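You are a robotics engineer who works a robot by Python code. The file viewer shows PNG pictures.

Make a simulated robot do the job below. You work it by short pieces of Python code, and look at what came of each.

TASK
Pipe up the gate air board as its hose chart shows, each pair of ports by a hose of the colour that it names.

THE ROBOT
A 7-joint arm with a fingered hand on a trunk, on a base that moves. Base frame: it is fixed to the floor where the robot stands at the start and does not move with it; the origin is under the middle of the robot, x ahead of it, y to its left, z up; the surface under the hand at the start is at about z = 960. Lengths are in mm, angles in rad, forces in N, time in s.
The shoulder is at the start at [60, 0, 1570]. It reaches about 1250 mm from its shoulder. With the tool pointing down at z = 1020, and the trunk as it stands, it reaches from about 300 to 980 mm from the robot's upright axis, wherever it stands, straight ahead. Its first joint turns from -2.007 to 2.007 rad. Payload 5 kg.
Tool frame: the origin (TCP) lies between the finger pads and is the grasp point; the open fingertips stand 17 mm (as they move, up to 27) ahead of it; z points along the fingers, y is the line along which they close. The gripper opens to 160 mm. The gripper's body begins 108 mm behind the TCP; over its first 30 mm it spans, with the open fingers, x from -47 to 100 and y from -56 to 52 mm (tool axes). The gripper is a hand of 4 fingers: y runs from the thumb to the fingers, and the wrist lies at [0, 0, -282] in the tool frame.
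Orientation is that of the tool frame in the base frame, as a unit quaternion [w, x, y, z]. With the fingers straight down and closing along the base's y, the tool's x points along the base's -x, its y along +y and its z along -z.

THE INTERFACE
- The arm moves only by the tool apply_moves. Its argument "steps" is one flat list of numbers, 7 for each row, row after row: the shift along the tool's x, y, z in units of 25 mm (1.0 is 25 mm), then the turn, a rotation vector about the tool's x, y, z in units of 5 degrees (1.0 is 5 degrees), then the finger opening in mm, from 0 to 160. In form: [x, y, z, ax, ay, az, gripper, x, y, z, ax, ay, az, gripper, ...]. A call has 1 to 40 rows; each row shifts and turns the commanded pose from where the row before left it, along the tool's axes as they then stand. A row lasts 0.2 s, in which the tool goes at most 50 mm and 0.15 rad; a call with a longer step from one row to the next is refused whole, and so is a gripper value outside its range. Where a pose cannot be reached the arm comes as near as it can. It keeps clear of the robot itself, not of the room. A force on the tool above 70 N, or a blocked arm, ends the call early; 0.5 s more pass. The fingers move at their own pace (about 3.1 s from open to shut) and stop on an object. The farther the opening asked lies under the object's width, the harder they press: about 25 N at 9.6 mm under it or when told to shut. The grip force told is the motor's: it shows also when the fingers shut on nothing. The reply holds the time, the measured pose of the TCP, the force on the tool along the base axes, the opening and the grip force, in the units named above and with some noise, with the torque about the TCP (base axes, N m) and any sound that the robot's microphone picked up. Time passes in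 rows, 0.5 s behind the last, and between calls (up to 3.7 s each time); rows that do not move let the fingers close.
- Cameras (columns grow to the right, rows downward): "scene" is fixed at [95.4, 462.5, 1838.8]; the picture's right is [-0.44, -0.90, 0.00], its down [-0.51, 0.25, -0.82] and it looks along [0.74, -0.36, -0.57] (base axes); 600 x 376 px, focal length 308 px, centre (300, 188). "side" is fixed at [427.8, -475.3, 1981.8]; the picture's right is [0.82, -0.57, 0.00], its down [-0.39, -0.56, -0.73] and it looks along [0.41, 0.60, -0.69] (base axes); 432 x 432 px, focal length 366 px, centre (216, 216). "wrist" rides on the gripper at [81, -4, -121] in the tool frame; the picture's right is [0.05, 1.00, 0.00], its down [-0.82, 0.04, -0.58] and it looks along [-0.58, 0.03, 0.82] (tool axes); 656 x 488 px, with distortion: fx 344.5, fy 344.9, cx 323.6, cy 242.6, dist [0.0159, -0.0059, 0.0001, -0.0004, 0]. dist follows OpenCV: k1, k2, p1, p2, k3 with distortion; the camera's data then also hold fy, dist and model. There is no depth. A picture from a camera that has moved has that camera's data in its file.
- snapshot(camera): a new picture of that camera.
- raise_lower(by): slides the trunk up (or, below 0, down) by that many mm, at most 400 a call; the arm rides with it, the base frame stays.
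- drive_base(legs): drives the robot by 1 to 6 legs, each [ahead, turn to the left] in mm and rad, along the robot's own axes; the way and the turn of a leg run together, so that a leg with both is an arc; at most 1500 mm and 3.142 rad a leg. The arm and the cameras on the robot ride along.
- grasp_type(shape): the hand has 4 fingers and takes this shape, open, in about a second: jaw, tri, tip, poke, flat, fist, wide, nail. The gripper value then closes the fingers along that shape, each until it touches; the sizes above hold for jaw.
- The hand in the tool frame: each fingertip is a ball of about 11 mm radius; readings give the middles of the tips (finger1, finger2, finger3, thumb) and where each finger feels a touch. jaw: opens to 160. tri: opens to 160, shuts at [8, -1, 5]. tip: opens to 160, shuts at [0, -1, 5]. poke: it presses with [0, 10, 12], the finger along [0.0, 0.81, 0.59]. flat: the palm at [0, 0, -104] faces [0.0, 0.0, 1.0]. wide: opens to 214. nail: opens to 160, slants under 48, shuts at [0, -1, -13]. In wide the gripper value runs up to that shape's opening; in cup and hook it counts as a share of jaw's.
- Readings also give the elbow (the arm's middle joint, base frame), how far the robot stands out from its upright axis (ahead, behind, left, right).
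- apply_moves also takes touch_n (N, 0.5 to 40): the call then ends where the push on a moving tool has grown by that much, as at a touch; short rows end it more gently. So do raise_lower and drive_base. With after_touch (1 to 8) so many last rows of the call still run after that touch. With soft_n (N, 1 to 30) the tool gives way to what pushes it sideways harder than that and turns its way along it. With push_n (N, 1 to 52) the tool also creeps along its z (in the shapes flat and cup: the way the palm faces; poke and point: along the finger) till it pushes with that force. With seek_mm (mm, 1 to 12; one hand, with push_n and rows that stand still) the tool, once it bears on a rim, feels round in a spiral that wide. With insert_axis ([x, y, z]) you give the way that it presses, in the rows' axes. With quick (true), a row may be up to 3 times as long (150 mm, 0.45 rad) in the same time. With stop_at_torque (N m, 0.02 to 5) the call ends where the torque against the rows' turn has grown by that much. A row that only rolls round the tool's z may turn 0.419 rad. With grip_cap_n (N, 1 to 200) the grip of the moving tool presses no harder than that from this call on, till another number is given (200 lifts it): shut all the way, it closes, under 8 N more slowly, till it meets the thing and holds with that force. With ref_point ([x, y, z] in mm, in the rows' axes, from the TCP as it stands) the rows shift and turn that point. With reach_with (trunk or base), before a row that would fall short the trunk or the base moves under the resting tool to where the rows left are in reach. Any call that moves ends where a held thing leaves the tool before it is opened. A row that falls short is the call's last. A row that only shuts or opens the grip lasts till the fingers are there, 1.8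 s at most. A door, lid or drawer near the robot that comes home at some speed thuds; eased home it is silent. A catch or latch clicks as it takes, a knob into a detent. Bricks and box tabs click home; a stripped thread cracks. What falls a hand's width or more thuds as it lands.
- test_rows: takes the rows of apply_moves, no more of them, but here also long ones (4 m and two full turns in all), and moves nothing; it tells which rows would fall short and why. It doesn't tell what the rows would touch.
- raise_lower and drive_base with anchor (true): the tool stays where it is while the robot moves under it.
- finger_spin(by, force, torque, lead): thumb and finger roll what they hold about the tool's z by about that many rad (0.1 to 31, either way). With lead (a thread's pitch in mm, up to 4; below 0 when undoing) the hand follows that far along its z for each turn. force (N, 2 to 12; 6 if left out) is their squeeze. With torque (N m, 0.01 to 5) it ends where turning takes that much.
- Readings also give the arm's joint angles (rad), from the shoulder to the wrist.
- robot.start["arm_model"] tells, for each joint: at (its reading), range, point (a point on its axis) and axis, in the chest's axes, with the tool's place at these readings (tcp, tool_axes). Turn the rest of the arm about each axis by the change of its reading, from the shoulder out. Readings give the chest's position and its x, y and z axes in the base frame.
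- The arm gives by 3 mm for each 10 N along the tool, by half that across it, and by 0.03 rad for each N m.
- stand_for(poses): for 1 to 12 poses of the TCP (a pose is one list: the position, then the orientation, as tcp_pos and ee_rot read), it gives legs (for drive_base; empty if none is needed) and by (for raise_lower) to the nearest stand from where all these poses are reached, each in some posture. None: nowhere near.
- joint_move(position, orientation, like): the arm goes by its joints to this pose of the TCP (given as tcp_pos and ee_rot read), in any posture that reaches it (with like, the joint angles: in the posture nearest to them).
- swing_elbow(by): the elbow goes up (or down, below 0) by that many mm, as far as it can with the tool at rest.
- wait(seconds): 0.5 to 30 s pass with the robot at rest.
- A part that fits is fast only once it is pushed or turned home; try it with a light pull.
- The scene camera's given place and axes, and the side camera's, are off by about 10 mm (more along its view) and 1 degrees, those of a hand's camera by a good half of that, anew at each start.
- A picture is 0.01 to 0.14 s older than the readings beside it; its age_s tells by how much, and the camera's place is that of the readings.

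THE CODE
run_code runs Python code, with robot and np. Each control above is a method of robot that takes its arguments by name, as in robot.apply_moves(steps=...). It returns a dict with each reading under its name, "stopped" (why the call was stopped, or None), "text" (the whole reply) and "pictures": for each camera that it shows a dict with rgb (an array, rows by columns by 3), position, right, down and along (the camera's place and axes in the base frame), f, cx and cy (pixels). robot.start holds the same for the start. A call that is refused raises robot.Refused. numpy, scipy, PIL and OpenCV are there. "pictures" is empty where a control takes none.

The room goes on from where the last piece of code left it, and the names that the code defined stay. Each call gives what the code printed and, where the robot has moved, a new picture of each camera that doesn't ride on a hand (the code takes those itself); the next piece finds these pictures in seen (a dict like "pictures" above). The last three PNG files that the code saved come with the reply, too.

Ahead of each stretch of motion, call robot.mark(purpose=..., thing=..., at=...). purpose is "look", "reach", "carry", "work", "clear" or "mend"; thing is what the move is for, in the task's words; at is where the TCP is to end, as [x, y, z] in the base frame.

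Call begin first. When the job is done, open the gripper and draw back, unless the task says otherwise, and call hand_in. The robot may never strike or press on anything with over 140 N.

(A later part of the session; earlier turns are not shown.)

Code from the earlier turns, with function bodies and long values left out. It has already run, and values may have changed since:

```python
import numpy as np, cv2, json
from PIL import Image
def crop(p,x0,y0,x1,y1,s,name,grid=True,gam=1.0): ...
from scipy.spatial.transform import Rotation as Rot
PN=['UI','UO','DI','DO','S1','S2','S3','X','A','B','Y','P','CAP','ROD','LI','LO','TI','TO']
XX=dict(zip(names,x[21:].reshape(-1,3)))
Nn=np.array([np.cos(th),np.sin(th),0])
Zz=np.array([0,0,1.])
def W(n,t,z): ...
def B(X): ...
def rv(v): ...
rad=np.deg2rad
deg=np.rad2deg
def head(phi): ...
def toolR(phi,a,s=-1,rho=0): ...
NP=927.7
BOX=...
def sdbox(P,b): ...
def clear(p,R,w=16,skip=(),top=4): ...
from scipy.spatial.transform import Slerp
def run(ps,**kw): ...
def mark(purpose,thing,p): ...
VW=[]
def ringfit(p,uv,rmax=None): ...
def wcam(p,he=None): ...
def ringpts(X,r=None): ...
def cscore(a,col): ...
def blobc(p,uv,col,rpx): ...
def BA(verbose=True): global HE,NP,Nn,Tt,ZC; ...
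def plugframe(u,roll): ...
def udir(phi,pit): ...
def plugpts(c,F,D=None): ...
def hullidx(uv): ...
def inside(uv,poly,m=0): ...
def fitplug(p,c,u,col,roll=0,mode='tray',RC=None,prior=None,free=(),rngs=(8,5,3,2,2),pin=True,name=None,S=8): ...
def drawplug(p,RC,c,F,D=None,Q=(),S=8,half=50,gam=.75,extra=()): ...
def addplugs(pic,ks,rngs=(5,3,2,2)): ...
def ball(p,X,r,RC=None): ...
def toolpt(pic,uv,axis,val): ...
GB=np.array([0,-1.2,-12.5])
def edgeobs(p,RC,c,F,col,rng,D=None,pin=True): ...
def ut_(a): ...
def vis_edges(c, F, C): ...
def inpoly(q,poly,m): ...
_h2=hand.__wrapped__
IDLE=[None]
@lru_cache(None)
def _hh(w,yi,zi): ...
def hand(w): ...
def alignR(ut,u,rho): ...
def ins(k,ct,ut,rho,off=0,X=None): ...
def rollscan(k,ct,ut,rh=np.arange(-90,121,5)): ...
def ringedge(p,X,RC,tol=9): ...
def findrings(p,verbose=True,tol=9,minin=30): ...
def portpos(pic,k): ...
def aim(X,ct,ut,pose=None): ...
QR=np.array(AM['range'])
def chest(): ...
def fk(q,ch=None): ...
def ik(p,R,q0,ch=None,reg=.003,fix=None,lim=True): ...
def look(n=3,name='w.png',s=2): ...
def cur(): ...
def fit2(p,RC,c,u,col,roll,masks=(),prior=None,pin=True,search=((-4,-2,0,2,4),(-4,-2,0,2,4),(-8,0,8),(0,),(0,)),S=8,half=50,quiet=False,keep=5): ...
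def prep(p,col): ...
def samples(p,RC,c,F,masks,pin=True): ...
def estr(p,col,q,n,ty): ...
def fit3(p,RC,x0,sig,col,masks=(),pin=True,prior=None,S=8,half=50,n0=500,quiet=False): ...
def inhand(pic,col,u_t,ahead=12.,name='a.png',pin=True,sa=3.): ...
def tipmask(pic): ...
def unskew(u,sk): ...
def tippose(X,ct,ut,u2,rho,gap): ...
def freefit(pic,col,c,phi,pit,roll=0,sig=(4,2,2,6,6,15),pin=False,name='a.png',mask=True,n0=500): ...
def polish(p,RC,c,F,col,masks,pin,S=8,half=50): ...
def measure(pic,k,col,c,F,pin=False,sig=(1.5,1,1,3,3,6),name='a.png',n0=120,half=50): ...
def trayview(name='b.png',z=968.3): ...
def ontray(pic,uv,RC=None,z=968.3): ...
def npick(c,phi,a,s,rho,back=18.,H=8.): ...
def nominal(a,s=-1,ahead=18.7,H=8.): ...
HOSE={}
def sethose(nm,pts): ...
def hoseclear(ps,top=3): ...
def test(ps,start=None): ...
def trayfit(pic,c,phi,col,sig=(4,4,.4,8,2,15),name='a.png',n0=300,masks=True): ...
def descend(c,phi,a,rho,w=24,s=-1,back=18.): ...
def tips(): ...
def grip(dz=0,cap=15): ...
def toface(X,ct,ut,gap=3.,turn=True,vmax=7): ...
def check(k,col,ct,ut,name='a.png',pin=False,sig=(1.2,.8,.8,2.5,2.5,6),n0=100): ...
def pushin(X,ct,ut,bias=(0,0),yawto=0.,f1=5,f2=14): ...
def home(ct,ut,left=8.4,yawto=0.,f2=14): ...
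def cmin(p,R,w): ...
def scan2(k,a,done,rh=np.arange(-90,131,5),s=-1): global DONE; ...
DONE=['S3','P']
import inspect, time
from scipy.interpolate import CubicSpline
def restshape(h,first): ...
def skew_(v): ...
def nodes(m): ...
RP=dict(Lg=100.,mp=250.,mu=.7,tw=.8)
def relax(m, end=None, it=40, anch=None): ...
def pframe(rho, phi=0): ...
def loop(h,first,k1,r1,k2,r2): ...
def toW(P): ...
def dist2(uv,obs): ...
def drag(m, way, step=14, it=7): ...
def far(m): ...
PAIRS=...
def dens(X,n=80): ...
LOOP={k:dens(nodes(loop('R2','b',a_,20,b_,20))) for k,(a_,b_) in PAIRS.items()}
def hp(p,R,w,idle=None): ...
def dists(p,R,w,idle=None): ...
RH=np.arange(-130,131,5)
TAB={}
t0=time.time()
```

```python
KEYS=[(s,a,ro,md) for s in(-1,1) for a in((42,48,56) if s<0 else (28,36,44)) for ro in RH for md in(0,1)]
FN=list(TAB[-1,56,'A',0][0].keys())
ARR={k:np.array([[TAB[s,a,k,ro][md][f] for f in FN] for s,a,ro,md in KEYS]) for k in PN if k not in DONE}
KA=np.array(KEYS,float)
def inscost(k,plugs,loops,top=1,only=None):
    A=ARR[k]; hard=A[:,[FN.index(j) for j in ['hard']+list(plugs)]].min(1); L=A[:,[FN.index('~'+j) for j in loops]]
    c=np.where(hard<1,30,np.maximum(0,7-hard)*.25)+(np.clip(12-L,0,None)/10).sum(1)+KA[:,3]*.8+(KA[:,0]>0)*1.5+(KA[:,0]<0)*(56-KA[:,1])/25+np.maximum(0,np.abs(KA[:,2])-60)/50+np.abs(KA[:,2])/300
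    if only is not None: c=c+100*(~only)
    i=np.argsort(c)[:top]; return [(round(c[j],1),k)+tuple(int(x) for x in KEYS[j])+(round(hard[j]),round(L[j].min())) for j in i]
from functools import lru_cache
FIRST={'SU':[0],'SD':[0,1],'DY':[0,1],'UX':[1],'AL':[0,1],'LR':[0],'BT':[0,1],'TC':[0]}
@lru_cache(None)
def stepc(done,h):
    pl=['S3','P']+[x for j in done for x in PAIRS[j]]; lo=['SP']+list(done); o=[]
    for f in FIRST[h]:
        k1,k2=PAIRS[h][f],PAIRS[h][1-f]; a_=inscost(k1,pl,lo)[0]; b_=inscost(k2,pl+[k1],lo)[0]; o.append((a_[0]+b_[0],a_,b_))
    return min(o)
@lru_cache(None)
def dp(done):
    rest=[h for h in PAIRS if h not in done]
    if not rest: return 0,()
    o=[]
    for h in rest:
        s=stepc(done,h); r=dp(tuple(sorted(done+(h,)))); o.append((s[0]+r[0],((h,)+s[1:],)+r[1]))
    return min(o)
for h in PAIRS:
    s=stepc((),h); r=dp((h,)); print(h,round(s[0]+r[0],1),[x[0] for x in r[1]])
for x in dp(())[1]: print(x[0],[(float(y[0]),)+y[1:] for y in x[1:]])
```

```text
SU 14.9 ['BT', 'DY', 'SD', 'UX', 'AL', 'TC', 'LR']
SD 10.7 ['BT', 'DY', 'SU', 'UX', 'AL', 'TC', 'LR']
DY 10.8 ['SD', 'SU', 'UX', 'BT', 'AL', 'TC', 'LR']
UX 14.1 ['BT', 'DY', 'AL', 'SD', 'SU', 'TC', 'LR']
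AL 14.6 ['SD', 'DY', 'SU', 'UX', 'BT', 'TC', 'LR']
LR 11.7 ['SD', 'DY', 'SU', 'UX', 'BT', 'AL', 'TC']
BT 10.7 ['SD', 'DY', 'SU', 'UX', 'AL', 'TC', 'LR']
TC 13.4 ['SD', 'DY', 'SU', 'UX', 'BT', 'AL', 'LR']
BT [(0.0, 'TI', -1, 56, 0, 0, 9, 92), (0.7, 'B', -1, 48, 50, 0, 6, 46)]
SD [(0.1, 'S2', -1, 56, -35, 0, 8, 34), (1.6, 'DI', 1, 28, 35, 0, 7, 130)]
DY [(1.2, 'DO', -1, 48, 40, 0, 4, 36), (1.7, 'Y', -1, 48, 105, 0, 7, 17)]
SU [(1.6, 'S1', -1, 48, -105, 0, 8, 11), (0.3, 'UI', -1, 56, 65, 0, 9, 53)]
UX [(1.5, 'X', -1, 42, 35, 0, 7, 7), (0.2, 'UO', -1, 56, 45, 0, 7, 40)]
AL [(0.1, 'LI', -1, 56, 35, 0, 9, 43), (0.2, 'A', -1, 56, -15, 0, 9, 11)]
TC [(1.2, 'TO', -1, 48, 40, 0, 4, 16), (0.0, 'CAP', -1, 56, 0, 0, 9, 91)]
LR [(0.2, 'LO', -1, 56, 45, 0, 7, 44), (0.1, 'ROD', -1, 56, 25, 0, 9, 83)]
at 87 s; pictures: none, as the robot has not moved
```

```python
TP={'R1a':(950.4,147.4,78),'R1b':(912.4,156.9,77),'Y1a':(854,143,90),'Y1b':(815,143,90),'Y2a':(781,145.5,100),'Y2b':(745,137,96),'G1a':(705.6,109.6,83),'G1b':(666.5,114,83),'B1a':(617,144,90),'B1b':(577.5,143,90),'R2a':(847,-331,-67),'R2b':(811,-347,-67),'B3a':(764,-308,-125),'B3b':(731,-286,-122),'G2a':(631,-174,82),'G2b':(592,-169,82)}
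def pickd(nm,s,a,sk,rp,w=24):
    n,t,ph=TP[nm]; H=(8 if a>50 else 6.5)
    p,R=npick(W(n,t,968.2),ph+sk,a,s,rp,back=18,H=H); o={}
    P,r,nms=hp(p,R,w); P2,r2,nms2=hp(p,R,12); P=np.vstack([P,P2]); r=np.r_[r,r2]; nms=np.r_[nms,nms2]; own=np.isin(nms,('nails','f2','th'))
    o['hard']=min((sdbox(P,b)-r)[~own if k=='tray' else slice(None)].min() for k,b in BOX.items())
    for k,(n2,t2,ph2) in TP.items():
        L=np.array([n2,t2,968.2])+np.array([-8,0,8])[:,None]*np.array([np.cos(rad(ph2)),np.sin(rad(ph2)),0])
        o[k]=99 if k==nm else (np.linalg.norm(P[:,None]-L[None],axis=2)-r[:,None]).min()-8
    for k,L in LOOP.items(): o['~'+k]=(np.linalg.norm(P[:,None]-L[None],axis=2)-r[:,None]).min()-2
    return o
for nm in TP:
    txt=nm+': '
    for s,a,rp in((-1,56,7),(-1,48,10),(-1,42,14),(1,28,17),(1,36,15),(1,44,12)):
        o=pickd(nm,s,a,0,rp); pl=min((o[k],k) for k in TP)
        txt+=f"\n    s{s} a{a} hard{o['hard']:.0f} {pl[1]}:{pl[0]:.0f} "+' '.join(f'{k}:{o[k]:.0f}' for k in o if k[0]=='~' and o[k]<10)
    print(txt)
```

```text
R1a: 
    s-1 a56 hard-70 Y1b:-10 ~SD:-7 ~UX:-31 ~AL:3 ~SP:-10
    s-1 a48 hard-69 Y1a:-12 ~SD:9 ~UX:-8 ~AL:7 ~SP:-10
    s-1 a42 hard-47 Y1a:-11 ~SP:-14
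    s1 a28 hard-62 R1b:-2 ~SD:7 ~SP:-1
    s1 a36 hard-62 R1b:-2 ~SD:-6 ~SP:-24
    s1 a44 hard-63 R1b:-2 ~SD:-5 ~UX:-2 ~AL:10 ~SP:-21
R1b: 
    s-1 a56 hard-29 Y1b:-12 ~SD:-15 ~UX:-44 ~AL:5 ~SP:-33
    s-1 a48 hard-29 Y1b:-12 ~SD:2 ~UX:-21 ~AL:5 ~SP:-17
    s-1 a42 hard-32 Y1b:-11 ~UX:9 ~SP:-20
    s1 a28 hard-47 Y1a:-19 ~SD:1 ~DY:10 ~SP:-15
    s1 a36 hard-46 Y1a:-17 ~SD:-8 ~DY:-12 ~SP:-47
    s1 a44 hard-45 Y1a:-14 ~SD:-6 ~DY:-21 ~UX:5 ~SP:-26
Y1a: 
    s-1 a56 hard-15 Y1b:2 ~SD:3 ~DY:9 ~UX:-51 ~AL:-4 ~SP:-36
    s-1 a48 hard-17 Y2b:0 ~UX:-14 ~AL:-1 ~SP:-21
    s-1 a42 hard-24 Y2b:-5 ~SP:-27
    s1 a28 hard-1 Y1b:-3 ~AL:3 ~BT:2 ~SP:-2
    s1 a36 hard-4 Y1b:-3 ~DY:-10 ~AL:-1 ~SP:-34
    s1 a44 hard-9 Y1b:-4 ~SD:4 ~DY:-33 ~AL:-4 ~SP:-42
Y1b: 
    s-1 a56 hard-15 G1a:-6 ~SD:7 ~DY:-26 ~UX:-35 ~AL:4 ~SP:-18
    s-1 a48 hard-13 G1a:-8 ~DY:-11 ~UX:-4 ~AL:-6 ~SP:-35
    s-1 a42 hard-5 G1a:-12 ~DY:-0 ~AL:3 ~SP:-43
    s1 a28 hard-1 Y2a:-3 ~DY:9 ~AL:1 ~BT:-20 ~SP:-32
    s1 a36 hard-4 Y2a:-3 ~DY:-18 ~BT:4 ~SP:-38
    s1 a44 hard-9 Y2a:-3 ~DY:-46 ~SP:-32
Y2a: 
    s-1 a56 hard-15 Y1b:-11 ~SD:0 ~DY:-38 ~UX:-38 ~SP:-5
    s-1 a48 hard-13 Y1b:-13 ~DY:-21 ~UX:-11 ~AL:1 ~SP:-28
    s-1 a42 hard-5 Y1b:-14 ~DY:-4 ~AL:10 ~SP:-32
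    s1 a28 hard-1 Y2b:-6 ~DY:9 ~AL:1 ~BT:-15 ~SP:-34
    s1 a36 hard-4 Y2b:-6 ~DY:-18 ~AL:6 ~BT:5 ~SP:-38
    s1 a44 hard-9 Y2b:-6 ~DY:-48 ~SP:-32
Y2b: 
    s-1 a56 hard-15 G1a:-1 ~DY:-12 ~UX:3 ~SP:6
    s-1 a48 hard-13 G1a:-1 ~DY:-42 ~AL:5 ~SP:-20
    s-1 a42 hard-5 Y2a:-0 ~DY:-33 ~AL:-2 ~SP:-48
    s1 a28 hard-1 G1a:-17 ~AL:-0 ~BT:-31 ~SP:-23
    s1 a36 hard-4 G1a:-16 ~DY:-2 ~BT:-5 ~SP:-37
    s1 a44 hard-9 G1a:-15 ~DY:-21 ~SP:-14
G1a: 
    s-1 a56 hard-15 G1b:2 ~DY:6
    s-1 a48 hard-13 G1b:2 ~DY:3 ~SP:-5
    s-1 a42 hard-5 G1b:4 ~AL:9 ~BT:3 ~SP:-21
    s1 a28 hard-1 G1b:-3 
    s1 a36 hard-4 G1b:-4 
    s1 a44 hard-9 G1b:-4 ~SP:10
G1b: 
    s-1 a56 hard-13 G1a:-2 
    s-1 a48 hard-11 G1a:-3 
    s-1 a42 hard-5 G1a:-3 
    s1 a28 hard-1 G1a:5 
    s1 a36 hard-4 G1a:5 
    s1 a44 hard-9 G1a:3 
B1a: 
    s-1 a56 hard8 G1b:-9 
    s-1 a48 hard8 G1b:-15 
    s-1 a42 hard9 G1b:-16 
    s1 a28 hard-12 G1a:-7 
    s1 a36 hard-6 G1a:-8 
    s1 a44 hard-9 G1a:-9 
B1b: 
    s-1 a56 hard-0 B1a:-2 
    s-1 a48 hard-0 B1a:-3 
    s-1 a42 hard1 B1a:-3 
    s1 a28 hard-13 G1b:-7 
    s1 a36 hard-11 G1b:-8 
    s1 a44 hard-9 G1b:-9 
R2a: 
    s-1 a56 hard-15 R2b:-2 ~AL:-40 ~BT:-14 ~TC:-51
    s-1 a48 hard-13 R2b:-3 ~AL:-46 ~BT:-41 ~TC:-20
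    s-1 a42 hard-5 B3a:-7 ~AL:-38 ~BT:-49 ~TC:9
    s1 a28 hard-1 B3a:2 ~DY:-0 ~BT:-6 ~SP:-22
    s1 a36 hard-4 B3a:3 ~DY:-10 ~AL:-13 ~BT:-20 ~SP:-20
    s1 a44 hard-9 B3a:3 ~DY:-24 ~AL:-42 ~BT:-27 ~SP:-2
R2b: 
    s-1 a56 hard-15 R2a:2 ~AL:-3 ~BT:6 ~TC:-14
    s-1 a48 hard-13 R2a:2 ~AL:-8 ~BT:-13 ~TC:5
    s-1 a42 hard-5 B3a:3 ~AL:-1 ~BT:-15
    s1 a28 hard-1 R2a:-3 ~AL:1 ~BT:-25 ~SP:-1
    s1 a36 hard-4 R2a:-4 ~AL:-28 ~BT:-46 ~TC:2
    s1 a44 hard-9 R2a:-4 ~DY:9 ~AL:-36 ~BT:-37 ~TC:-9
B3a: 
    s-1 a56 hard-15 R2a:-2 ~DY:-39 ~AL:-16 ~BT:-34 ~TC:-5
    s-1 a48 hard-13 R2a:-4 ~DY:-37 ~AL:-27 ~BT:-25 ~SP:-17
    s-1 a42 hard-5 R2a:-5 ~DY:-12 ~AL:-10 ~BT:-6 ~SP:-35
    s1 a28 hard-24 R2a:-6 ~BT:-15
    s1 a36 hard-25 R2a:-6 ~BT:2 ~TC:-1 ~SP:9
    s1 a44 hard-45 R2a:-4 ~DY:-12 ~BT:-4 ~TC:-2 ~SP:7
B3b: 
    s-1 a56 hard-15 R2a:0 ~DY:-24 ~AL:-28 ~BT:-44 ~TC:-16
    s-1 a48 hard-13 R2a:-1 ~DY:-50 ~AL:-31 ~BT:-34 ~SP:-17
    s-1 a42 hard-5 R2a:-4 ~DY:-33 ~AL:-4 ~BT:-19 ~SP:-43
    s1 a28 hard-1 B3a:-1 ~BT:-3
    s1 a36 hard-8 B3a:-2 ~BT:-2 ~SP:-10
    s1 a44 hard-9 B3a:-2 ~DY:-12 ~AL:-3 ~BT:-11 ~SP:-20
G2a: 
    s-1 a56 hard-0 G2b:2 
    s-1 a48 hard0 G2b:2 
    s-1 a42 hard2 G2b:4 
    s1 a28 hard-11 G2b:-3 
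    s1 a36 hard-4 G2b:-4 
    s1 a44 hard-9 G2b:-4 
G2b: 
    s-1 a56 hard6 G2a:-2 
    s-1 a48 hard5 G2a:-3 
    s-1 a42 hard7 G2a:-3 
    s1 a28 hard-14 G2a:5 
    s1 a36 hard-13 G2a:5 
    s1 a44 hard-9 G2a:3
at 87 s; pictures: none, as the robot has not moved
```

```python
def pickd(nm,s,a,sk,rp,w=24,pose=None,loops=None):
    n,t,ph=pose or TP[nm]; H=(8 if a>50 else 6.5); fr=abs(sk)>12
    p,R=npick(W(n,t,968.2),ph+sk,a,s,rp,back=9 if fr else 18,H=11 if fr else H); o={}
    P,r,nms=hp(p,R,w); own=np.isin(nms,('nails','f2','th'))
    o['hard']=min((sdbox(P,b)-r)[~own if k=='tray' else slice(None)].min()+(4 if k=='tray' else 0) for k,b in BOX.items())
    for k,(n2,t2,ph2) in TP.items():
        L=np.array([n2,t2,968.2])+np.array([-8,0,8])[:,None]*np.array([np.cos(rad(ph2)),np.sin(rad(ph2)),0])
        o[k]=99 if k==nm else (np.linalg.norm(P[:,None]-L[None],axis=2)-r[:,None]).min()-8
    for k,L in (loops or LOOP).items(): o['~'+k]=(np.linalg.norm(P[:,None]-L[None],axis=2)-r[:,None]).min()-2
    return o
LOOP['SP']=dens(nodes(loop('B2','b','S3',70,'P',-48))); HOSE['SP']=LOOP['SP']
PO=[(s,a,sk,rp+dr) for s,a,rp in((-1,56,7),(-1,48,10),(-1,42,13),(1,28,18),(1,36,15),(1,44,12)) for sk in(-42,-27,-12,0,12,27,42) for dr in(0,6)]
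PT={nm:[pickd(nm,*o) for o in PO] for nm in TP}
COL={'SU':'B','SD':'B','DY':'Y','UX':'Y','AL':'R','LR':'R','BT':'G','TC':'G'}; HS=['B1','B3','Y1','Y2','R1','R2','G1','G2']
@lru_cache(None)
def inscs(k,pl,lo,s,a,fr): return inscost(k,pl,lo,1,(KA[:,0]==s)&(KA[:,1]==a)&((KA[:,3]==1)|(not fr)))[0]
@lru_cache(None)
def stepc2(done,h,hs):
    dn=[d[0] for d in done]; used=[d[1] for d in done]
    pl=('S3','P')+tuple(x for j in dn for x in PAIRS[j]); lo=('SP',)+tuple(dn); out=[]; pk_={}
    for e in 'ab':
        for o,d in zip(PO,PT[hs+e]):
            c=(30 if d['hard']<0 else max(0,6-d['hard'])*.15)+sum(max(0,5-d['~'+j]) for j in lo)/15+sum(max(0,-d[k]) for k in TP if k[:2] not in used)/10+abs(o[2])/50
            key=(o[0],o[1],abs(o[2])>12)
            if key not in pk_ or c<pk_[key][0]: pk_[key]=(round(float(c),1),hs+e)+o
    for f in FIRST[h]:
        k1,k2=PAIRS[h][f],PAIRS[h][1-f]; b_=inscost(k2,pl+(k1,),lo)[0]
        for key,pc in pk_.items():
            a_=inscs(k1,pl,lo,*key); out.append((pc[0]+a_[0]+b_[0],pc,a_,b_))
    return min(out)
@lru_cache(None)
def dp2(done):
    dn=[d[0] for d in done]; used=[d[1] for d in done]; rest=[h for h in PAIRS if h not in dn]
    if not rest: return 0,()
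    o=[]
    for h in rest:
        for hs in HS:
            if hs[0]!=COL[h] or hs in used: continue
            s=stepc2(done,h,hs); r=dp2(tuple(sorted(done+((h,hs),)))); ex=(1 if hs=='B3' and 'R2' not in used else 0)+(.7 if hs=='Y1' and 'Y2' not in used else 0)+(.7 if hs=='Y1' and 'R1' not in used else 0)
            o.append((s[0]+r[0]+ex,((h,)+s[1:],)+r[1]))
    return min(o)
t0=time.time(); res=dp2(()); print(time.time()-t0,res[0])
def pr(seq):
    for x in seq: print('  ',x[0],[(float(y[0]),)+y[1:] for y in x[1:]])
pr(res[1])
for h in PAIRS:
  for hs in HS:
    if hs[0]==COL[h]:
        s=stepc2((),h,hs); r=dp2(((h,hs),)); print(h,hs,round(s[0]+r[0],1),[x[0]+':'+x[1][1] for x in r[1]])
```

```text
27.406139135360718 18.599999999999998
   LR [(1.3, 'R1b', -1, 56, -42, 7), (1.0, 'LO', -1, 56, 45, 1, 8, 172), (0.1, 'ROD', -1, 56, 25, 0, 9, 204)]
   DY [(0.8, 'Y2b', -1, 48, -42, 10), (1.4, 'DO', -1, 48, -30, 1, 6, 110), (1.4, 'Y', -1, 56, 110, 0, 9, 24)]
   UX [(1.3, 'Y1b', -1, 56, -42, 7), (1.4, 'X', -1, 56, 35, 1, 5, 12), (0.2, 'UO', -1, 56, 45, 0, 7, 88)]
   BT [(0.0, 'G1b', 1, 28, 0, 18), (1.5, 'B', 1, 28, 0, 0, 9, 23), (0.1, 'TI', -1, 56, -20, 0, 9, 15)]
   AL [(0.0, 'R2b', -1, 56, 0, 7), (0.2, 'A', -1, 56, -15, 0, 9, 11), (0.5, 'LI', -1, 48, -50, 0, 9, 13)]
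   SD [(0.8, 'B3b', 1, 28, 0, 18), (2.2, 'DI', 1, 28, 35, 0, 5, 11), (0.2, 'S2', -1, 56, -60, 0, 9, 12)]
   SU [(0.0, 'B1a', -1, 48, 0, 10), (1.6, 'S1', -1, 48, -105, 0, 8, 11), (1.0, 'UI', -1, 56, 65, 0, 9, 5)]
   TC [(0.0, 'G2a', -1, 56, 0, 7), (1.6, 'TO', -1, 56, 120, 0, 9, 20), (0.0, 'CAP', -1, 56, 0, 0, 9, 91)]
SU B1 23.4 ['LR:R1b', 'DY:Y2b', 'UX:Y1b', 'BT:G1b', 'AL:R2b', 'SD:B3b', 'TC:G2a']
SU B3 21.4 ['LR:R1b', 'DY:Y2b', 'UX:Y1b', 'BT:G1b', 'AL:R2b', 'SD:B1a', 'TC:G2a']
SD B1 20.9 ['LR:R1b', 'SU:B3b', 'DY:Y1b', 'UX:Y2b', 'BT:G1b', 'AL:R2b', 'TC:G2a']
SD B3 18.6 ['BT:G1b', 'DY:Y2b', 'LR:R1b', 'SU:B1a', 'UX:Y1b', 'AL:R2b', 'TC:G2a']
DY Y1 18.5 ['UX:Y2b', 'BT:G1b', 'AL:R2b', 'TC:G2a', 'LR:R1b', 'SD:B3b', 'SU:B1a']
DY Y2 19.2 ['UX:Y1b', 'BT:G1b', 'AL:R2b', 'TC:G2a', 'LR:R1b', 'SD:B3b', 'SU:B1a']
UX Y1 20.4 ['BT:G1b', 'DY:Y2b', 'AL:R2b', 'TC:G2a', 'LR:R1b', 'SD:B3b', 'SU:B1a']
UX Y2 20.6 ['BT:G2a', 'DY:Y1b', 'AL:R2b', 'TC:G1b', 'LR:R1b', 'SD:B3b', 'SU:B1a']
AL R1 21.1 ['LR:R2b', 'SD:B3b', 'BT:G1b', 'DY:Y1b', 'SU:B1a', 'UX:Y2b', 'TC:G2a']
AL R2 21.1 ['LR:R1b', 'SD:B3b', 'BT:G1b', 'DY:Y1b', 'SU:B1a', 'UX:Y2b', 'TC:G2a']
LR R1 18.6 ['DY:Y2b', 'UX:Y1b', 'BT:G1b', 'AL:R2b', 'SD:B3b', 'SU:B1a', 'TC:G2a']
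LR R2 20.3 ['BT:G1b', 'AL:R1b', 'DY:Y1b', 'SD:B3b', 'SU:B1a', 'UX:Y2b', 'TC:G2a']
BT G1 19.2 ['LR:R1b', 'DY:Y1b', 'SD:B3b', 'SU:B1a', 'UX:Y2b', 'AL:R2b', 'TC:G2a']
BT G2 19.1 ['LR:R1b', 'DY:Y2b', 'UX:Y1b', 'AL:R2b', 'SD:B3b', 'TC:G1b', 'SU:B1a']
TC G1 21.1 ['BT:G2a', 'DY:Y2b', 'AL:R2b', 'LR:R1b', 'SD:B3b', 'SU:B1a', 'UX:Y1b']
TC G2 20.9 ['BT:G1b', 'DY:Y2b', 'AL:R2b', 'LR:R1b', 'SD:B3b', 'SU:B1a', 'UX:Y1b']
at 87 s; pictures: none, as the robot has not moved
```

```python
n,t,ph=TP['R1b']
for a,rp in((56,7),(52,8),(48,10),(44,12)):
    txt=f'a{a}: '
    for hd in(25,30,35,40,45,50,55):
        p,R=npick(W(n,t,968.2),hd,a,-1,rp,back=9,H=11); c_=clear(p,R,26,(('f2','tray'),('th','tray'),('nails','tray'),('f1','tray')),1)[0]; h_=hoseclear([(p,R,26)],1)[0]
        txt+=f'\n    {hd}: {c_} {h_}'
    print(txt)
```

```text
a56: 
    25: (-7.5, 'f3', 'frame') (18.6, 'body', 'SP', 0)
    30: (0.5, 'f3', 'frame') (14.1, 'body', 'SP', 0)
    35: (3.0, 'f1', 'rimL') (10.3, 'body', 'SP', 0)
    40: (-1.4, 'f1', 'rimL') (5.6, 'wrist', 'SP', 0)
    45: (-3.2, 'body', 'SUP') (-1.0, 'wrist', 'SP', 0)
    50: (-8.8, 'body', 'SUP') (-7.1, 'wrist', 'SP', 0)
    55: (-14.1, 'body', 'SUP') (-12.5, 'wrist', 'SP', 0)
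a52: 
    25: (-6.7, 'f3', 'frame') (16.8, 'body', 'SP', 0)
    30: (2.1, 'f3', 'frame') (13.0, 'body', 'SP', 0)
    35: (3.3, 'f1', 'rimL') (6.4, 'wrist', 'SP', 0)
    40: (-0.7, 'f1', 'rimL') (-1.7, 'wrist', 'SP', 0)
    45: (-1.8, 'body', 'plugS3') (-9.2, 'wrist', 'SP', 0)
    50: (-3.8, 'body', 'SUP') (-15.9, 'wrist', 'SP', 0)
    55: (-9.2, 'body', 'SUP') (-21.5, 'wrist', 'SP', 0)
a48: 
    25: (-6.1, 'f3', 'frame') (13.1, 'body', 'SP', 0)
    30: (3.4, 'f3', 'frame') (8.0, 'wrist', 'SP', 0)
    35: (1.2, 'body', 'plugS3') (-1.7, 'wrist', 'SP', 0)
    40: (-4.3, 'body', 'plugS3') (-10.6, 'wrist', 'SP', 0)
    45: (-6.9, 'body', 'plugS3') (-19.0, 'wrist', 'SP', 0)
    50: (-7.9, 'body', 'plugS3') (-26.4, 'wrist', 'SP', 0)
    55: (-8.2, 'body', 'plugS3') (-32.5, 'wrist', 'SP', 0)
a44: 
    25: (-5.5, 'f3', 'frame') (11.4, 'body', 'SP', 0)
    30: (4.0, 'f3', 'frame') (1.4, 'wrist', 'SP', 0)
    35: (4.3, 'body', 'plugS3') (-9.4, 'wrist', 'SP', 0)
    40: (-1.8, 'body', 'plugS3') (-19.4, 'wrist', 'SP', 0)
    45: (-5.4, 'body', 'plugS3') (-28.4, 'wrist', 'SP', 0)
    50: (-5.8, 'body', 'plugS3') (-34.2, 'wrist', 'SP', 0)
    55: (-5.9, 'body', 'plugS3') (-31.7, 'wrist', 'SP', 0)
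at 87 s; pictures: none, as the robot has not moved
```

```python
import copy
def viz(items,name='a.png',poses=()):
    im=np.full((700,1500,3),40,np.uint8)
    views=[lambda P:np.c_[(260-P[:,1]),(1010-P[:,0])+20], lambda P:np.c_[(260-P[:,1])+760,1620-P[:,2]]]
    for v in views:
        for k,b in BOX.items():
            if k in('wall','door','tray','jamb','frame'): continue
            u=v(np.array([[b[0],b[2],b[4]],[b[1],b[3],b[5]]],float)).astype(int); cv2.rectangle(im,tuple(u[0]),tuple(u[1]),(100,100,100),1)
        for k in PN: u=v(B(XX[k])[None])[0].astype(int); cv2.circle(im,tuple(u),5,(200,170,0),1)
        for p,R,w in poses:
            P,r,nm=hp(p,R,w)
            for u,rr in zip(v(P).astype(int),r): cv2.circle(im,tuple(u),int(rr),(170,170,170),1)
        for X,col in items:
            u=v(X).astype(np.int32); cv2.polylines(im,[u],False,col,2); cv2.line(im,tuple(u[-1]),tuple((u[-1]+(u[-2]-u[-1])*.6).astype(int)),col,8)
    Image.fromarray(im).save(name)
m0=restshape('R1','b')
drag(m0,[((880,140,1010),pframe(0,36)),((850,125,1200),pframe(5,30)),((830,100,1490),pframe(10,20))]); print(far(m0))
it_=[(nodes(m0),(255,80,80))]
drag(m0,[((770,20,1500),pframe(20,10)),((770,-130,1500),pframe(30,0))]); print(far(m0)); it_.append((nodes(m0),(255,160,80)))
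for via,col in(([((880,-190,1460),pframe(35))],(80,255,80)),([((880,-190,1460),pframe(0)),((880,-220,1330),pframe(10))],(80,255,255)),([((880,-250,1460),pframe(0,-20)),((880,-260,1330),pframe(10,-10))],(255,80,255))):
    m=copy.deepcopy(m0); drag(m,via+[((875,-343,1213),pframe(45)),((915,-343,1213),pframe(45))]); print(far(m)); it_.append((nodes(m),col))
viz(it_+[(LOOP['SP'],(80,120,255))])
```

```text
(array([ 779.,   41., 1079.]), -33, -76)
(array([ 710., -159., 1092.]), -39, -77)
(array([ 827., -261.,  967.]), 77, -23)
(array([ 814., -244.,  967.]), 86, -21)
(array([ 810., -269.,  967.]), 82, -26)
at 87 s; pictures: a.png
```

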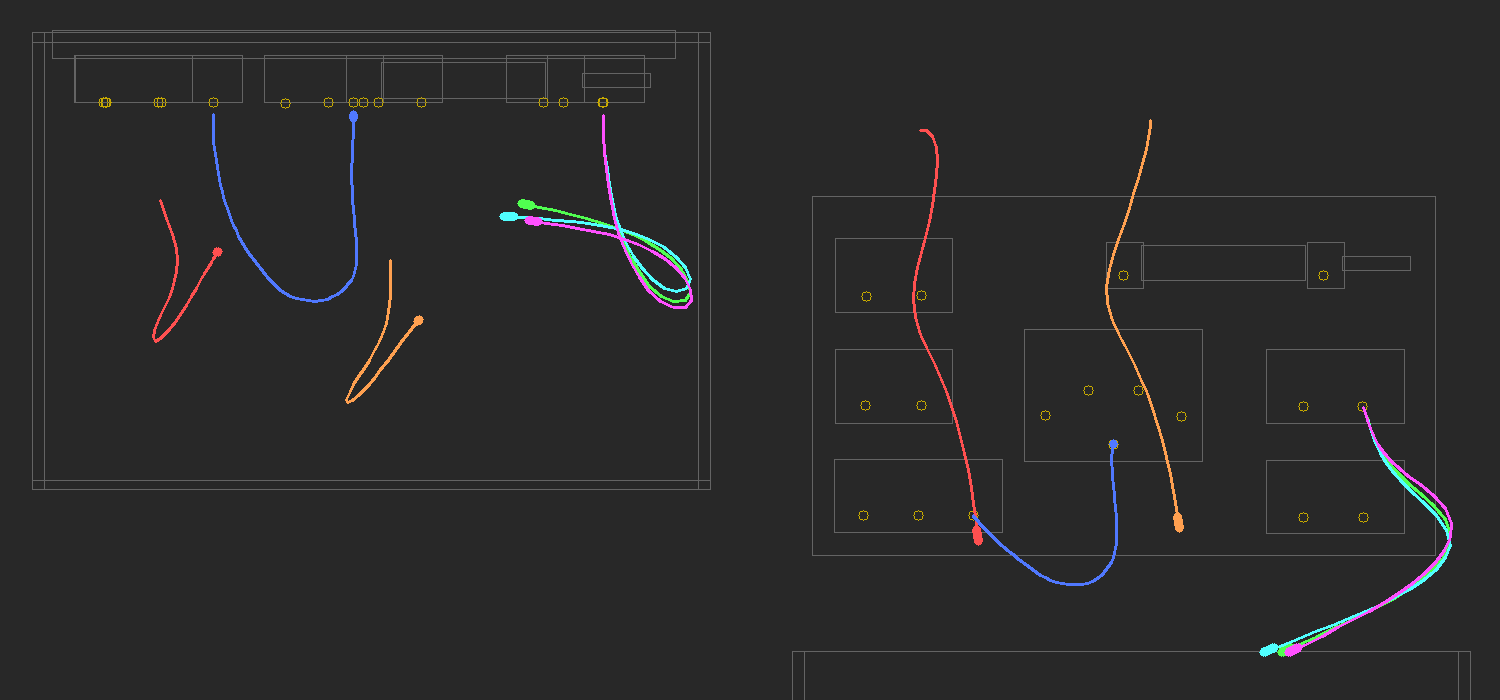

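```python
EX=np.array([-12.,12,26.4])
def allnodes(m): X=nodes(m); return np.vstack([X,X[-1]+EX[:,None]*m['R'][-1][:,0]])
def relax(m,end=None,it=40,anch=None):
    n=len(m['l']); l=m['l']; k=RP['Lg']**3/l[1]; wt=np.r_[0,0,np.full(n-2,l[1]),RP['mp'],0,0,0]; zf=np.r_[900,900,np.full(n-3,962.3),964,900,968,968,963]
    kc=np.r_[np.full(n+1,l[1]*1.5),np.full(3,RP['mp']*1.5)]
    Kd=np.array([RP['tw'],1,1])*k; tri=np.tril(np.ones((n+1,n)),-1)
    for _ in range(it):
        R=m['R']; X=allnodes(m); J=(-skew_(R[:,:,0]*l[:,None]))[None]*tri[:,:,None,None]; Je=np.repeat(J[-1:],3,0); Je[:,-1]-=skew_(EX[:,None]*R[-1][:,0])
        J=np.concatenate([J,Je]).transpose(0,2,1,3).reshape(n+4,3,3*n)
        r=Rot.from_matrix(np.einsum('nji,njk->nik',R[:-1]@m['Q'],R[1:])).as_rotvec(); g=np.zeros((n,3)); H=np.zeros((n,3,n,3))
        tq=np.einsum('nij,nj->ni',R[1:],r*Kd); g[1:]+=tq; g[:-1]-=tq; Kw=np.einsum('nij,j,nkj->nik',R[1:],Kd,R[1:]); i=np.arange(n-1)
        H[i,:,i,:]+=Kw; H[i+1,:,i+1,:]+=Kw; H[i,:,i+1,:]-=Kw; H[i+1,:,i,:]-=Kw
        F=np.zeros((n+4,3)); K=np.zeros((n+4,3)); F[:,2]=wt
        pen=(zf-X[:,2]); Nf=kc*np.logaddexp(0,pen*2)/2; F[:,2]-=Nf; K[:,2]=kc/(1+np.exp(np.clip(-pen*2,-50,50)))+kc*.03*(pen>-12)
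        for ax,lim,sg in((0,984,1),(1,210,1),(1,-434,-1)):
            pe=np.maximum((X[:,ax]-lim)*sg,0)*((X[:,2]<975)|(ax==0)); F[:,ax]+=sg*kc*pe*.5; K[:,ax]+=kc*.5*(pe>0)
        if anch is not None:
            d=(X-anch)[:,:2]; kk=RP['mu']*np.minimum(Nf,kc*1.2)/np.sqrt((d**2).sum(1)+.3**2); F[:,:2]+=kk[:,None]*d; K[:,:2]+=kk[:,None]
        if end is not None:
            F[n]+=(X[n]-end[0])*2000; K[n]+=2000; g[-1]+=Rot.from_matrix(R[-1]@end[1].T).as_rotvec()*k*50; H[n-1,:,n-1,:]+=np.eye(3)*k*50
        Jf=J.reshape(-1,3*n); g=g.ravel()+Jf.T@F.ravel(); H=H.reshape(3*n,3*n)+Jf.T@(Jf*K.ravel()[:,None])
        Ten=np.linalg.norm(np.cumsum(F[::-1],0)[::-1][1:n+1],axis=1); H+=np.diag(np.repeat(np.minimum(Ten,3000)*l*.7+k*.003,3))
        d=np.zeros(3*n); d[3:]=-np.linalg.solve(H[3:,3:],g[3:]); d=d.reshape(n,3); mx=np.abs(d).max(); d*=min(1,.25/mx)
        m['R']=Rot.from_rotvec(d).as_matrix()@R
        if mx<3e-4: break
    return m
def drag(m,way,step=10,it=10,log=None):
    for c1,F1 in way:
        c0=m['x0'].copy(); F0=m['R'][0].copy(); c1=np.array(c1,float); n=int(max(np.linalg.norm(c1-c0)/step,Rot.from_matrix(F0.T@F1).magnitude()/.1))+1
        S=Slerp([0,1],Rot.from_matrix([F0,F1]))
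        for s in np.linspace(0,1,n+1)[1:]:
            an=allnodes(m); m['x0']=c0+(c1-c0)*s; m['R'][0]=S(s).as_matrix(); relax(m,None,it,an)
            if log is not None: log.append(nodes(m))
    for _ in range(2): relax(m,None,15,allnodes(m))
    return m
for mp in(130,300,600):
  for mu in(.5,.9):
    RP.update(mp=mp,mu=mu); m=restshape('B2','b')
    drag(m,[((885,-112,1005),pframe(0,65)),((845,47,1093),pframe(-55)),((845,47,1104),pframe(-25)),((860,45,1104),pframe(75)),((915,47,1104),pframe(75))])
    print(mp,mu,far(m))
pk=VW[28]; crop(pk,0,0,656,488,1.6,'a.png',grid=False)
```

```text
130 0.5 (array([ 916., -101.,  968.]), -33, -1)
130 0.9 (array([ 945., -117.,  968.]), -26, -1)
300 0.5 (array([ 942., -125.,  968.]), -31, -1)
300 0.9 (array([ 953., -132.,  968.]), -26, -1)
600 0.5 (array([ 953., -131.,  968.]), -29, -1)
600 0.9 (array([ 956., -132.,  968.]), -24, 0)
at 87 s; pictures: a.png
```

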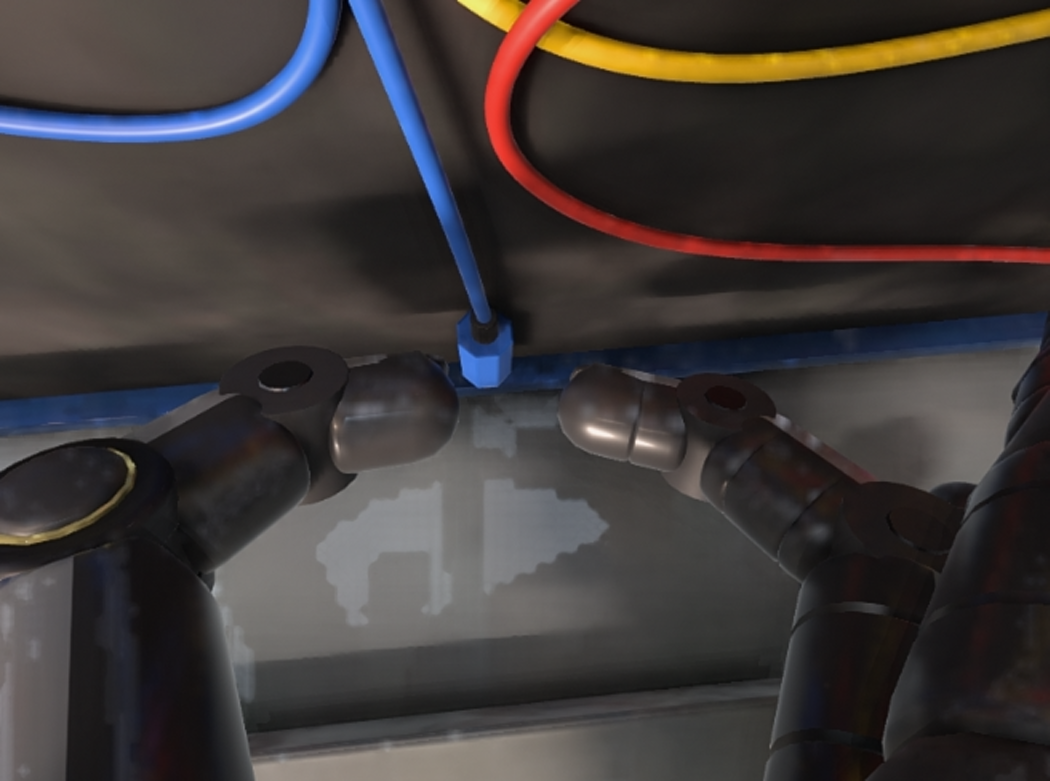

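```python
t0=time.time()
for mp in(130,400):
    RP.update(mp=mp,mu=.8); m0=restshape('R1','b')
    drag(m0,[((880,140,1010),pframe(0,36)),((850,125,1200),pframe(5,30)),((830,100,1490),pframe(10,20)),((800,20,1520),pframe(20,10)),((800,-130,1520),pframe(30,0))],step=25); print('mp',mp,far(m0))
    for t_ in(-200,-280,-360):
      for ro,hd in((45,0),(0,45),(45,-45),(0,0)):
        m=copy.deepcopy(m0); drag(m,[((893,t_,1450),pframe(ro,hd))],step=30); drag(m,[((890,t_,1330),pframe(ro,hd)),((875,-343,1213),pframe(45)),((915,-343,1213),pframe(45))],step=14,it=8); print('  ',t_,ro,hd,far(m))
print(time.time()-t0)
```

```text
mp 130 (array([ 740., -159., 1112.]), -39, -77)
   -200 45 0 (array([ 838., -246.,  971.]), 78, -17)
   -200 0 45 (array([ 865., -298.,  972.]), 47, -21)
   -200 45 -45 (array([ 834., -206.,  970.]), 82, -14)
   -200 0 0 (array([ 822., -268.,  972.]), 84, -20)
   -280 45 0 (array([ 836., -320.,  974.]), 54, -27)
   -280 0 45 (array([ 862., -362.,  973.]), -15, -23)
   -280 45 -45 (array([ 835., -281.,  972.]), 73, -21)
   -280 0 0 (array([ 823., -339.,  976.]), 43, -33)
   -360 45 0 (array([ 835., -376.,  972.]), -47, -22)
   -360 0 45 (array([ 862., -417.,  971.]), -48, -17)
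   -360 45 -45 (array([ 831., -347.,  975.]), 6, -31)
   -360 0 0 (array([ 818., -397.,  971.]), -72, -18)
mp 400 (array([ 727., -139., 1077.]), -55, -88)
   -200 45 0 (array([ 817., -231.,  970.]), 88, -11)
   -200 0 45 (array([ 835., -284.,  971.]), 70, -15)
   -200 45 -45 (array([ 832., -180.,  969.]), 85, -8)
   -200 0 0 (array([ 812., -236.,  970.]), 91, -11)
   -280 45 0 (array([ 813., -307.,  971.]), 75, -18)
   -280 0 45 (array([ 824., -347.,  972.]), 4, -22)
   -280 45 -45 (array([ 829., -257.,  970.]), 81, -13)
   -280 0 0 (array([ 808., -313.,  971.]), 76, -19)
   -360 45 0 (array([ 806., -355.,  972.]), -41, -20)
   -360 0 45 (array([ 832., -409.,  970.]), -68, -11)
   -360 45 -45 (array([ 821., -328.,  972.]), 41, -21)
   -360 0 0 (array([ 802., -357.,  971.]), -57, -18)
11.792657375335693
at 87 s; pictures: none, as the robot has not moved
```

```python
RP.update(mp=220,mu=.8)
def pinned(h,first,A,ro,n,t,hd0=None):
    m=restshape(h,first); T=pframe(0)@m['R'][0].T; m['R']=T@m['R']; m['x0']=np.array(A,float); e0=allnodes(m)[-4]
    tgt=np.array([n,t,968.]); mu=RP['mu']
    for s in np.linspace(0,1,9)[1:]:
        m['R'][0]=pframe(ro*s); relaxp(m,e0+(tgt-e0)*s,8)
    relaxp(m,tgt,30); return m
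src=inspect.getsource(relax).replace('def relax(m,end=None,it=40,anch=None):','def relaxp(m,pin,it=40,anch=None,end=None):').replace("        if end is not None:\n","        F[n]+=(X[n]-pin)*np.array([200,200,200*(pin[2]>969)]); K[n]+=np.array([200,200,200*(pin[2]>969)])\n        if end is not None:\n")
exec(src)
def pose2(c,e,a,s=-1,rp=8,back=18.,H=8.,sk=0):
    # hand pose for a plug with centre c, axis e (board coordinates), possibly pitched
    hd=deg(np.arctan2(e[1],e[0]))+sk; pit=deg(np.arcsin(e[2])); u=head(hd); Q=rv(np.cross(u,Zz)*rad(pit))
    R=Q@toolR(hd,a,s,rp); g=W(*c)+Q@(-u*back+Zz*H); return g-R@GB,R
def own(m,a,s=-1):
    X=nodes(m); p,R=pose2(X[-1],m['R'][-1][:,0],a,s); P,r,nm=hp(p,R,24); L=dens(X[:-4]); D=np.linalg.norm(P[:,None]-L[None],axis=2)-r[:,None]; i=np.unravel_index(D.argmin(),D.shape)
    return round(D.min()-2),nm[i[0]]
t0=time.time()
for z in(1104,1214):
  for first in 'ba':
    print('port z',z,'first',first,'(b: second plug on the right)')
    for n in(930,850,770,690,610):
        txt=f' n{n}: '
        for dt in(300,200,100,0,-100,-200,-300):
            if np.linalg.norm([n-915,dt,z-968])>430: txt+=' '*22; continue
            m=pinned('B1',first,(915,-110,z),30,n,-110+dt); f=far(m); o=own(m,56); txt+=f'[{dt:4d} h{f[1]:4d} p{f[2]:3d} {o[0]:3d}] '
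        print(txt)
print(time.time()-t0)
```

```text
port z 1104 first b (b: second plug on the right)
 n930: [ 300 h  58 p  0  47] [ 200 h  52 p  0  26] [ 100 h  46 p  1 -26] [   0 h  13 p  2 -17] [-100 h -25 p  1  17] [-200 h -41 p  0  42] [-300 h -58 p  0  43] 
 n850: [ 300 h  72 p  0  46] [ 200 h  77 p  0  18] [ 100 h  82 p  2 -30] [   0 h  15 p  2  -7] [-100 h -54 p  1  10] [-200 h -61 p  0  43] [-300 h -72 p  0  43] 
 n770: [ 300 h  97 p  0  47] [ 200 h 100 p  1  22] [ 100 h 119 p  2  -9] [   0 h-110 p  3  -9] [-100 h -89 p  1  22] [-200 h -83 p  0  44] [-300 h -89 p  0  44] 
 n690: [ 300 h 115 p  0  47] [ 200 h 118 p  0  36] [ 100 h 141 p  1  17] [   0 h-147 p  1   3] [-100 h-114 p  0  41] [-200 h-105 p  0  44] [-300 h-108 p -1  44] 
 n610:                       [ 200 h 133 p  0  47] [ 100 h 150 p  1  35] [   0 h-155 p  0  40] [-100 h-134 p  0  45] [-200 h-126 p  0  45]                       
port z 1104 first a (b: second plug on the right)
 n930: [ 300 h  57 p -1  47] [ 200 h  41 p  0  46] [ 100 h  23 p  1   0] [   0 h -16 p  1 -18] [-100 h -44 p  1  -6] [-200 h -50 p  0   4] [-300 h -60 p -2  46] 
 n850: [ 300 h  68 p -1  47] [ 200 h  60 p  0  45] [ 100 h  50 p  1  -5] [   0 h -28 p -2  -8] [-100 h -80 p  1 -19] [-200 h -74 p  0  -5] [-300 h -76 p -1  42] 
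 n770: [ 300 h  90 p -1  46] [ 200 h  83 p  0  46] [ 100 h  84 p  1  11] [   0 h  99 p  1   6] [-100 h-114 p  1  -9] [-200 h -97 p  0  -4] [-300 h -94 p -1  42] 
 n690: [ 300 h 113 p -2  46] [ 200 h 105 p  0  46] [ 100 h 111 p  0  38] [   0 h 131 p  1  25] [-100 h-135 p  1  -5] [-200 h-115 p -1  10] [-300 h-111 p  0  45] 
 n610:                       [ 200 h 127 p -1  46] [ 100 h 133 p  0  46] [   0 h 150 p  0  46] [-100 h-145 p  0   5] [-200 h-131 p  0  34]                       
port z 1214 first b (b: second plug on the right)
 n930: [ 300 h  66 p-14  43] [ 200 h  60 p -9  16] [ 100 h  43 p-11 -49] [   0 h   5 p-14 -14] [-100 h -37 p -9  10] [-200 h -57 p -8  37] [-300 h -69 p-14  43] 
 n850: [ 300 h  81 p-16  45] [ 200 h  80 p-11  18] [ 100 h  72 p-15 -40] [   0 h   6 p-21   0] [-100 h -64 p-11  12] [-200 h -77 p -8  35] [-300 h -83 p-14  42] 
 n770: [ 300 h 102 p-17  47] [ 200 h 102 p-11  36] [ 100 h 108 p-15 -17] [   0 h-114 p-13  -2] [-100 h-103 p -8  11] [-200 h -99 p -8  35] [-300 h -99 p-15  42] 
 n690:                       [ 200 h 120 p-13  38] [ 100 h 135 p-13  22] [   0 h-167 p -3 -14] [-100 h-134 p -6  24] [-200 h-120 p-10  38]                       
 n610:                                             [ 100 h 158 p -8  34] [   0 h-175 p -7  32] [-100 h-151 p-10  37]                                             
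port z 1214 first a (b: second plug on the right)
 n930: [ 300 h  66 p-17  47] [ 200 h  56 p-11  25] [ 100 h  33 p-13 -29] [   0 h  -9 p-17 -39] [-100 h -45 p-15   1] [-200 h -61 p-12  44] [-300 h -70 p-14  42] 
 n850: [ 300 h  81 p-18  47] [ 200 h  75 p-11  21] [ 100 h  59 p-15 -20] [   0 h -18 p-27 -34] [-100 h -72 p-19   4] [-200 h -79 p-14  36] [-300 h -84 p-14  40] 
 n770: [ 300 h 103 p-19  47] [ 200 h  99 p-10  37] [ 100 h 100 p-10 -16] [   0 h 108 p-16  -7] [-100 h-105 p-19  15] [-200 h-100 p-15  34] [-300 h-100 p-15  35] 
 n690:                       [ 200 h 121 p-12  47] [ 100 h 135 p -6   1] [   0 h 175 p -2 -30] [-100 h-131 p-18  20] [-200 h-119 p-16  35]                       
 n610:                                             [ 100 h 153 p-11  47] [   0 h 178 p -8  47] [-100 h-155 p-10  47]                                             
15.508997440338135
at 87 s; pictures: none, as the robot has not moved
```

```python
print(QR.T)
TP0=dict(TP); TP['R1a']=(938,-125,90); TP['R1b']=(897,-115,85)   # as if drawn out to the right
PT['R1a']=[pickd('R1a',*o) for o in PO]; PT['R1b']=[pickd('R1b',*o) for o in PO]
PO2=[(s,a,sk,rp) for s,a,rp in((-1,56,8),(-1,48,11),(-1,42,13),(1,28,18),(1,36,15),(1,44,12)) for sk in(-27,-12,0,12,27)]
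def second(hs,e,k1,ro=30):
    o='a' if e=='b' else 'b'; n,t,_=TP[hs+o]; A=B(XX[k1])-[12,0,0]; d=np.array([n-A[0]+30,t-A[1]]); mx=np.sqrt(425**2-(A[2]-968)**2)
    if np.linalg.norm(d)>mx: d*=mx/np.linalg.norm(d)
    return pinned(hs,e,A,ro,A[0]-30+d[0],A[1]+d[1])
def pick2d(m,s,a,sk,rp):
    X=nodes(m); p,R=pose2(X[-1],m['R'][-1][:,0],a,s,rp,sk=sk); P,r,nms=hp(p,R,24); ow=np.isin(nms,('nails','f2','th')); o={}
    o['hard']=min((sdbox(P,b)-r)[~ow if k=='tray' else slice(None)].min()+(6 if k=='tray' else 0) for k,b in BOX.items())
    for k,L in list(LOOP.items())+[('own',dens(X[:-4]))]: o['~'+k]=(np.linalg.norm(P[:,None]-L[None],axis=2)-r[:,None]).min()-2
    return o
SEC={}
for h in PAIRS:
  for hs in HS:
    if hs[0]!=COL[h]: continue
    for f in FIRST[h]:
      for e in 'ab':
        k1=PAIRS[h][f]; m=second(hs,e,k1); SEC[hs,e,k1]=(m,[pick2d(m,*o) for o in PO2]); d=SEC[hs,e,k1][1][2]
        print(hs+e,k1,far(m),' '.join(f'{k}:{d[k]:.0f}' for k in d if d[k]<5))
```

```text
[[-1.95477 -0.31416 -2.56563  0.03491 -2.86234 -2.00713 -3.00197]
 [ 1.95477  2.70526  2.56563  2.56563  2.86234  2.00713  3.00197]]
B1a S1 (array([577., 143., 968.]), 160, 0) ~SU:-39 ~SD:4 ~UX:-38
B1b S1 (array([617., 144., 968.]), 177, 0) ~SU:-26 ~SD:-32
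B3a S1 (array([ 754., -220.,  968.]), -104, -4) ~DY:-17 ~AL:-16 ~BT:-18 ~SP:-7
B3b S1 (array([ 784., -230.,  968.]), -93, 0) ~DY:-26 ~AL:-9 ~BT:-21 ~SP:-8
B1a S2 (array([578., 143., 968.]), 150, 0) hard:-3 ~SU:-12 ~UX:-41
B1b S2 (array([617., 144., 968.]), 176, 0) ~SU:-28 ~SD:-30
B1a DI (array([578., 143., 970.]), -179, -12) ~SU:-28 ~SD:0
B1b DI (array([617., 144., 969.]), -172, -7) ~SU:-22 ~SD:-27
B3a S2 (array([ 737., -269.,  968.]), -106, -4) ~AL:-31 ~BT:-26 ~TC:-1
B3b S2 (array([ 771., -282.,  968.]), -95, 0) ~DY:2 ~AL:-35 ~BT:-19 ~TC:-1
B3a DI (array([ 771., -170.,  974.]), -102, -22) ~AL:-18 ~BT:-18 ~SP:-12
B3b DI (array([ 798., -179.,  972.]), -91, -17) ~DY:-13 ~AL:-8 ~BT:-19 ~SP:-17
Y1a DO (array([815., 144., 970.]), 66, -15) ~SD:-21 ~DY:-20 ~UX:-49 ~SP:-14 ~own:-12
Y1b DO (array([855., 143., 971.]), 52, -18) ~SU:-4 ~SD:-18 ~DY:-35 ~UX:-28 ~SP:-8 ~own:-23
Y1a Y (array([815., 142., 970.]), 90, -11) ~SD:-17 ~DY:-35 ~UX:-37 ~SP:-11
Y1b Y (array([854., 142., 970.]), 83, -10) hard:5 ~SD:-19 ~DY:-11 ~UX:-26 ~SP:-13
Y2a DO (array([744., 138., 968.]), 125, -3) ~SD:-19 ~DY:-35 ~UX:-30 ~SP:-7 ~own:-28
Y2b DO (array([781., 146., 971.]), 108, -18) ~SU:-4 ~SD:-20 ~DY:-30 ~UX:-14 ~SP:-0 ~own:-38
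Y2a Y (array([745., 136., 970.]), 104, -11) ~SD:-13 ~DY:-17 ~UX:-41 ~SP:-2
Y2b Y (array([781., 144., 970.]), 98, -12) ~SD:-18 ~DY:-39 ~UX:-45 ~SP:-2
Y1a X (array([815., 143., 968.]), 84, -4) ~SD:1 ~DY:-36 ~UX:-40 ~SP:-14 ~own:-15
Y1b X (array([854., 143., 969.]), 77, -8) ~SD:-15 ~DY:-19 ~UX:-45 ~SP:-15 ~own:-17
Y2a X (array([745., 137., 968.]), 107, -3) ~SD:1 ~DY:-35 ~UX:-37 ~SP:-6 ~own:-7
Y2b X (array([781., 145., 969.]), 100, -9) ~SD:-20 ~DY:-46 ~UX:-47 ~SP:-3
R1a A (array([ 897., -115.,  973.]), -36, -22) hard:-5 ~DY:-25 ~AL:-48 ~BT:-21 ~TC:-8 ~SP:-28 ~own:-18
R1b A (array([ 938., -125.,  971.]), -21, -15) hard:-15 ~DY:-34 ~AL:-33 ~BT:-42 ~TC:-15 ~SP:-13 ~own:-1
R1a LI (array([ 897., -115.,  969.]), 59, -10) ~AL:-25 ~BT:5 ~own:-7
R1b LI (array([ 938., -125.,  969.]), 53, -10) hard:-13 ~AL:-21 ~own:-18
R2a A (array([ 811., -346.,  973.]), -93, -22) ~AL:2 ~LR:-17 ~BT:-1 ~TC:-11
R2b A (array([ 847., -330.,  971.]), -82, -17) ~AL:-34 ~BT:-18 ~TC:-35
R2a LI (array([ 811., -348.,  972.]), -79, -22) ~LR:-26 ~TC:-4
R2b LI (array([ 848., -331.,  973.]), -62, -24) ~AL:4 ~LR:-17 ~BT:-9 ~TC:-15 ~own:-10
R1a LO (array([ 897., -115.,  970.]), 67, -10) hard:-5 ~AL:-20
R1b LO (array([ 938., -126.,  970.]), 60, -10) hard:-29 ~AL:-24
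R2a LO (array([ 812., -347.,  980.]), 26, -43) ~LR:-32 ~TC:-17 ~own:-32
R2b LO (array([ 848., -331.,  974.]), 1, -26) ~LR:-26 ~TC:-18 ~own:-32
G1a B (array([667., 113., 970.]), 123, -12) ~SD:4 ~UX:-27 ~SP:-17
G1b B (array([706., 109., 971.]), 116, -17) ~SD:-4 ~UX:-29 ~SP:1
G1a TI (array([692.,  68., 968.]), 108, 0) ~DY:-31 ~AL:4 ~SP:-17
G1b TI (array([719.,  81., 968.]), 108, 0) ~DY:-40 ~AL:-10 ~SP:-17
G2a B (array([ 592., -169.,  969.]), -169, -8) 
G2b B (array([ 631., -174.,  970.]), -160, -14) ~BT:-4 ~SP:-0
G2a TI (array([ 592., -169.,  968.]), 130, 1) hard:4 ~LR:-12
G2b TI (array([ 632., -174.,  968.]), 140, -1) ~AL:-13 ~TC:-21
G1a TO (array([712.,  19., 968.]), 104, 0) ~DY:-9 ~AL:-15 ~BT:-25 ~TC:-24 ~SP:-13
G1b TO (array([737.,  29., 968.]), 105, 0) ~DY:-37 ~AL:-39 ~BT:-39 ~TC:-9 ~SP:-15
G2a TO (array([ 592., -169.,  968.]), 126, 1) ~LR:-19
G2b TO (array([ 632., -174.,  968.]), 129, -2) hard:3 ~LR:-9
at 87 s; pictures: none, as the robot has not moved
```

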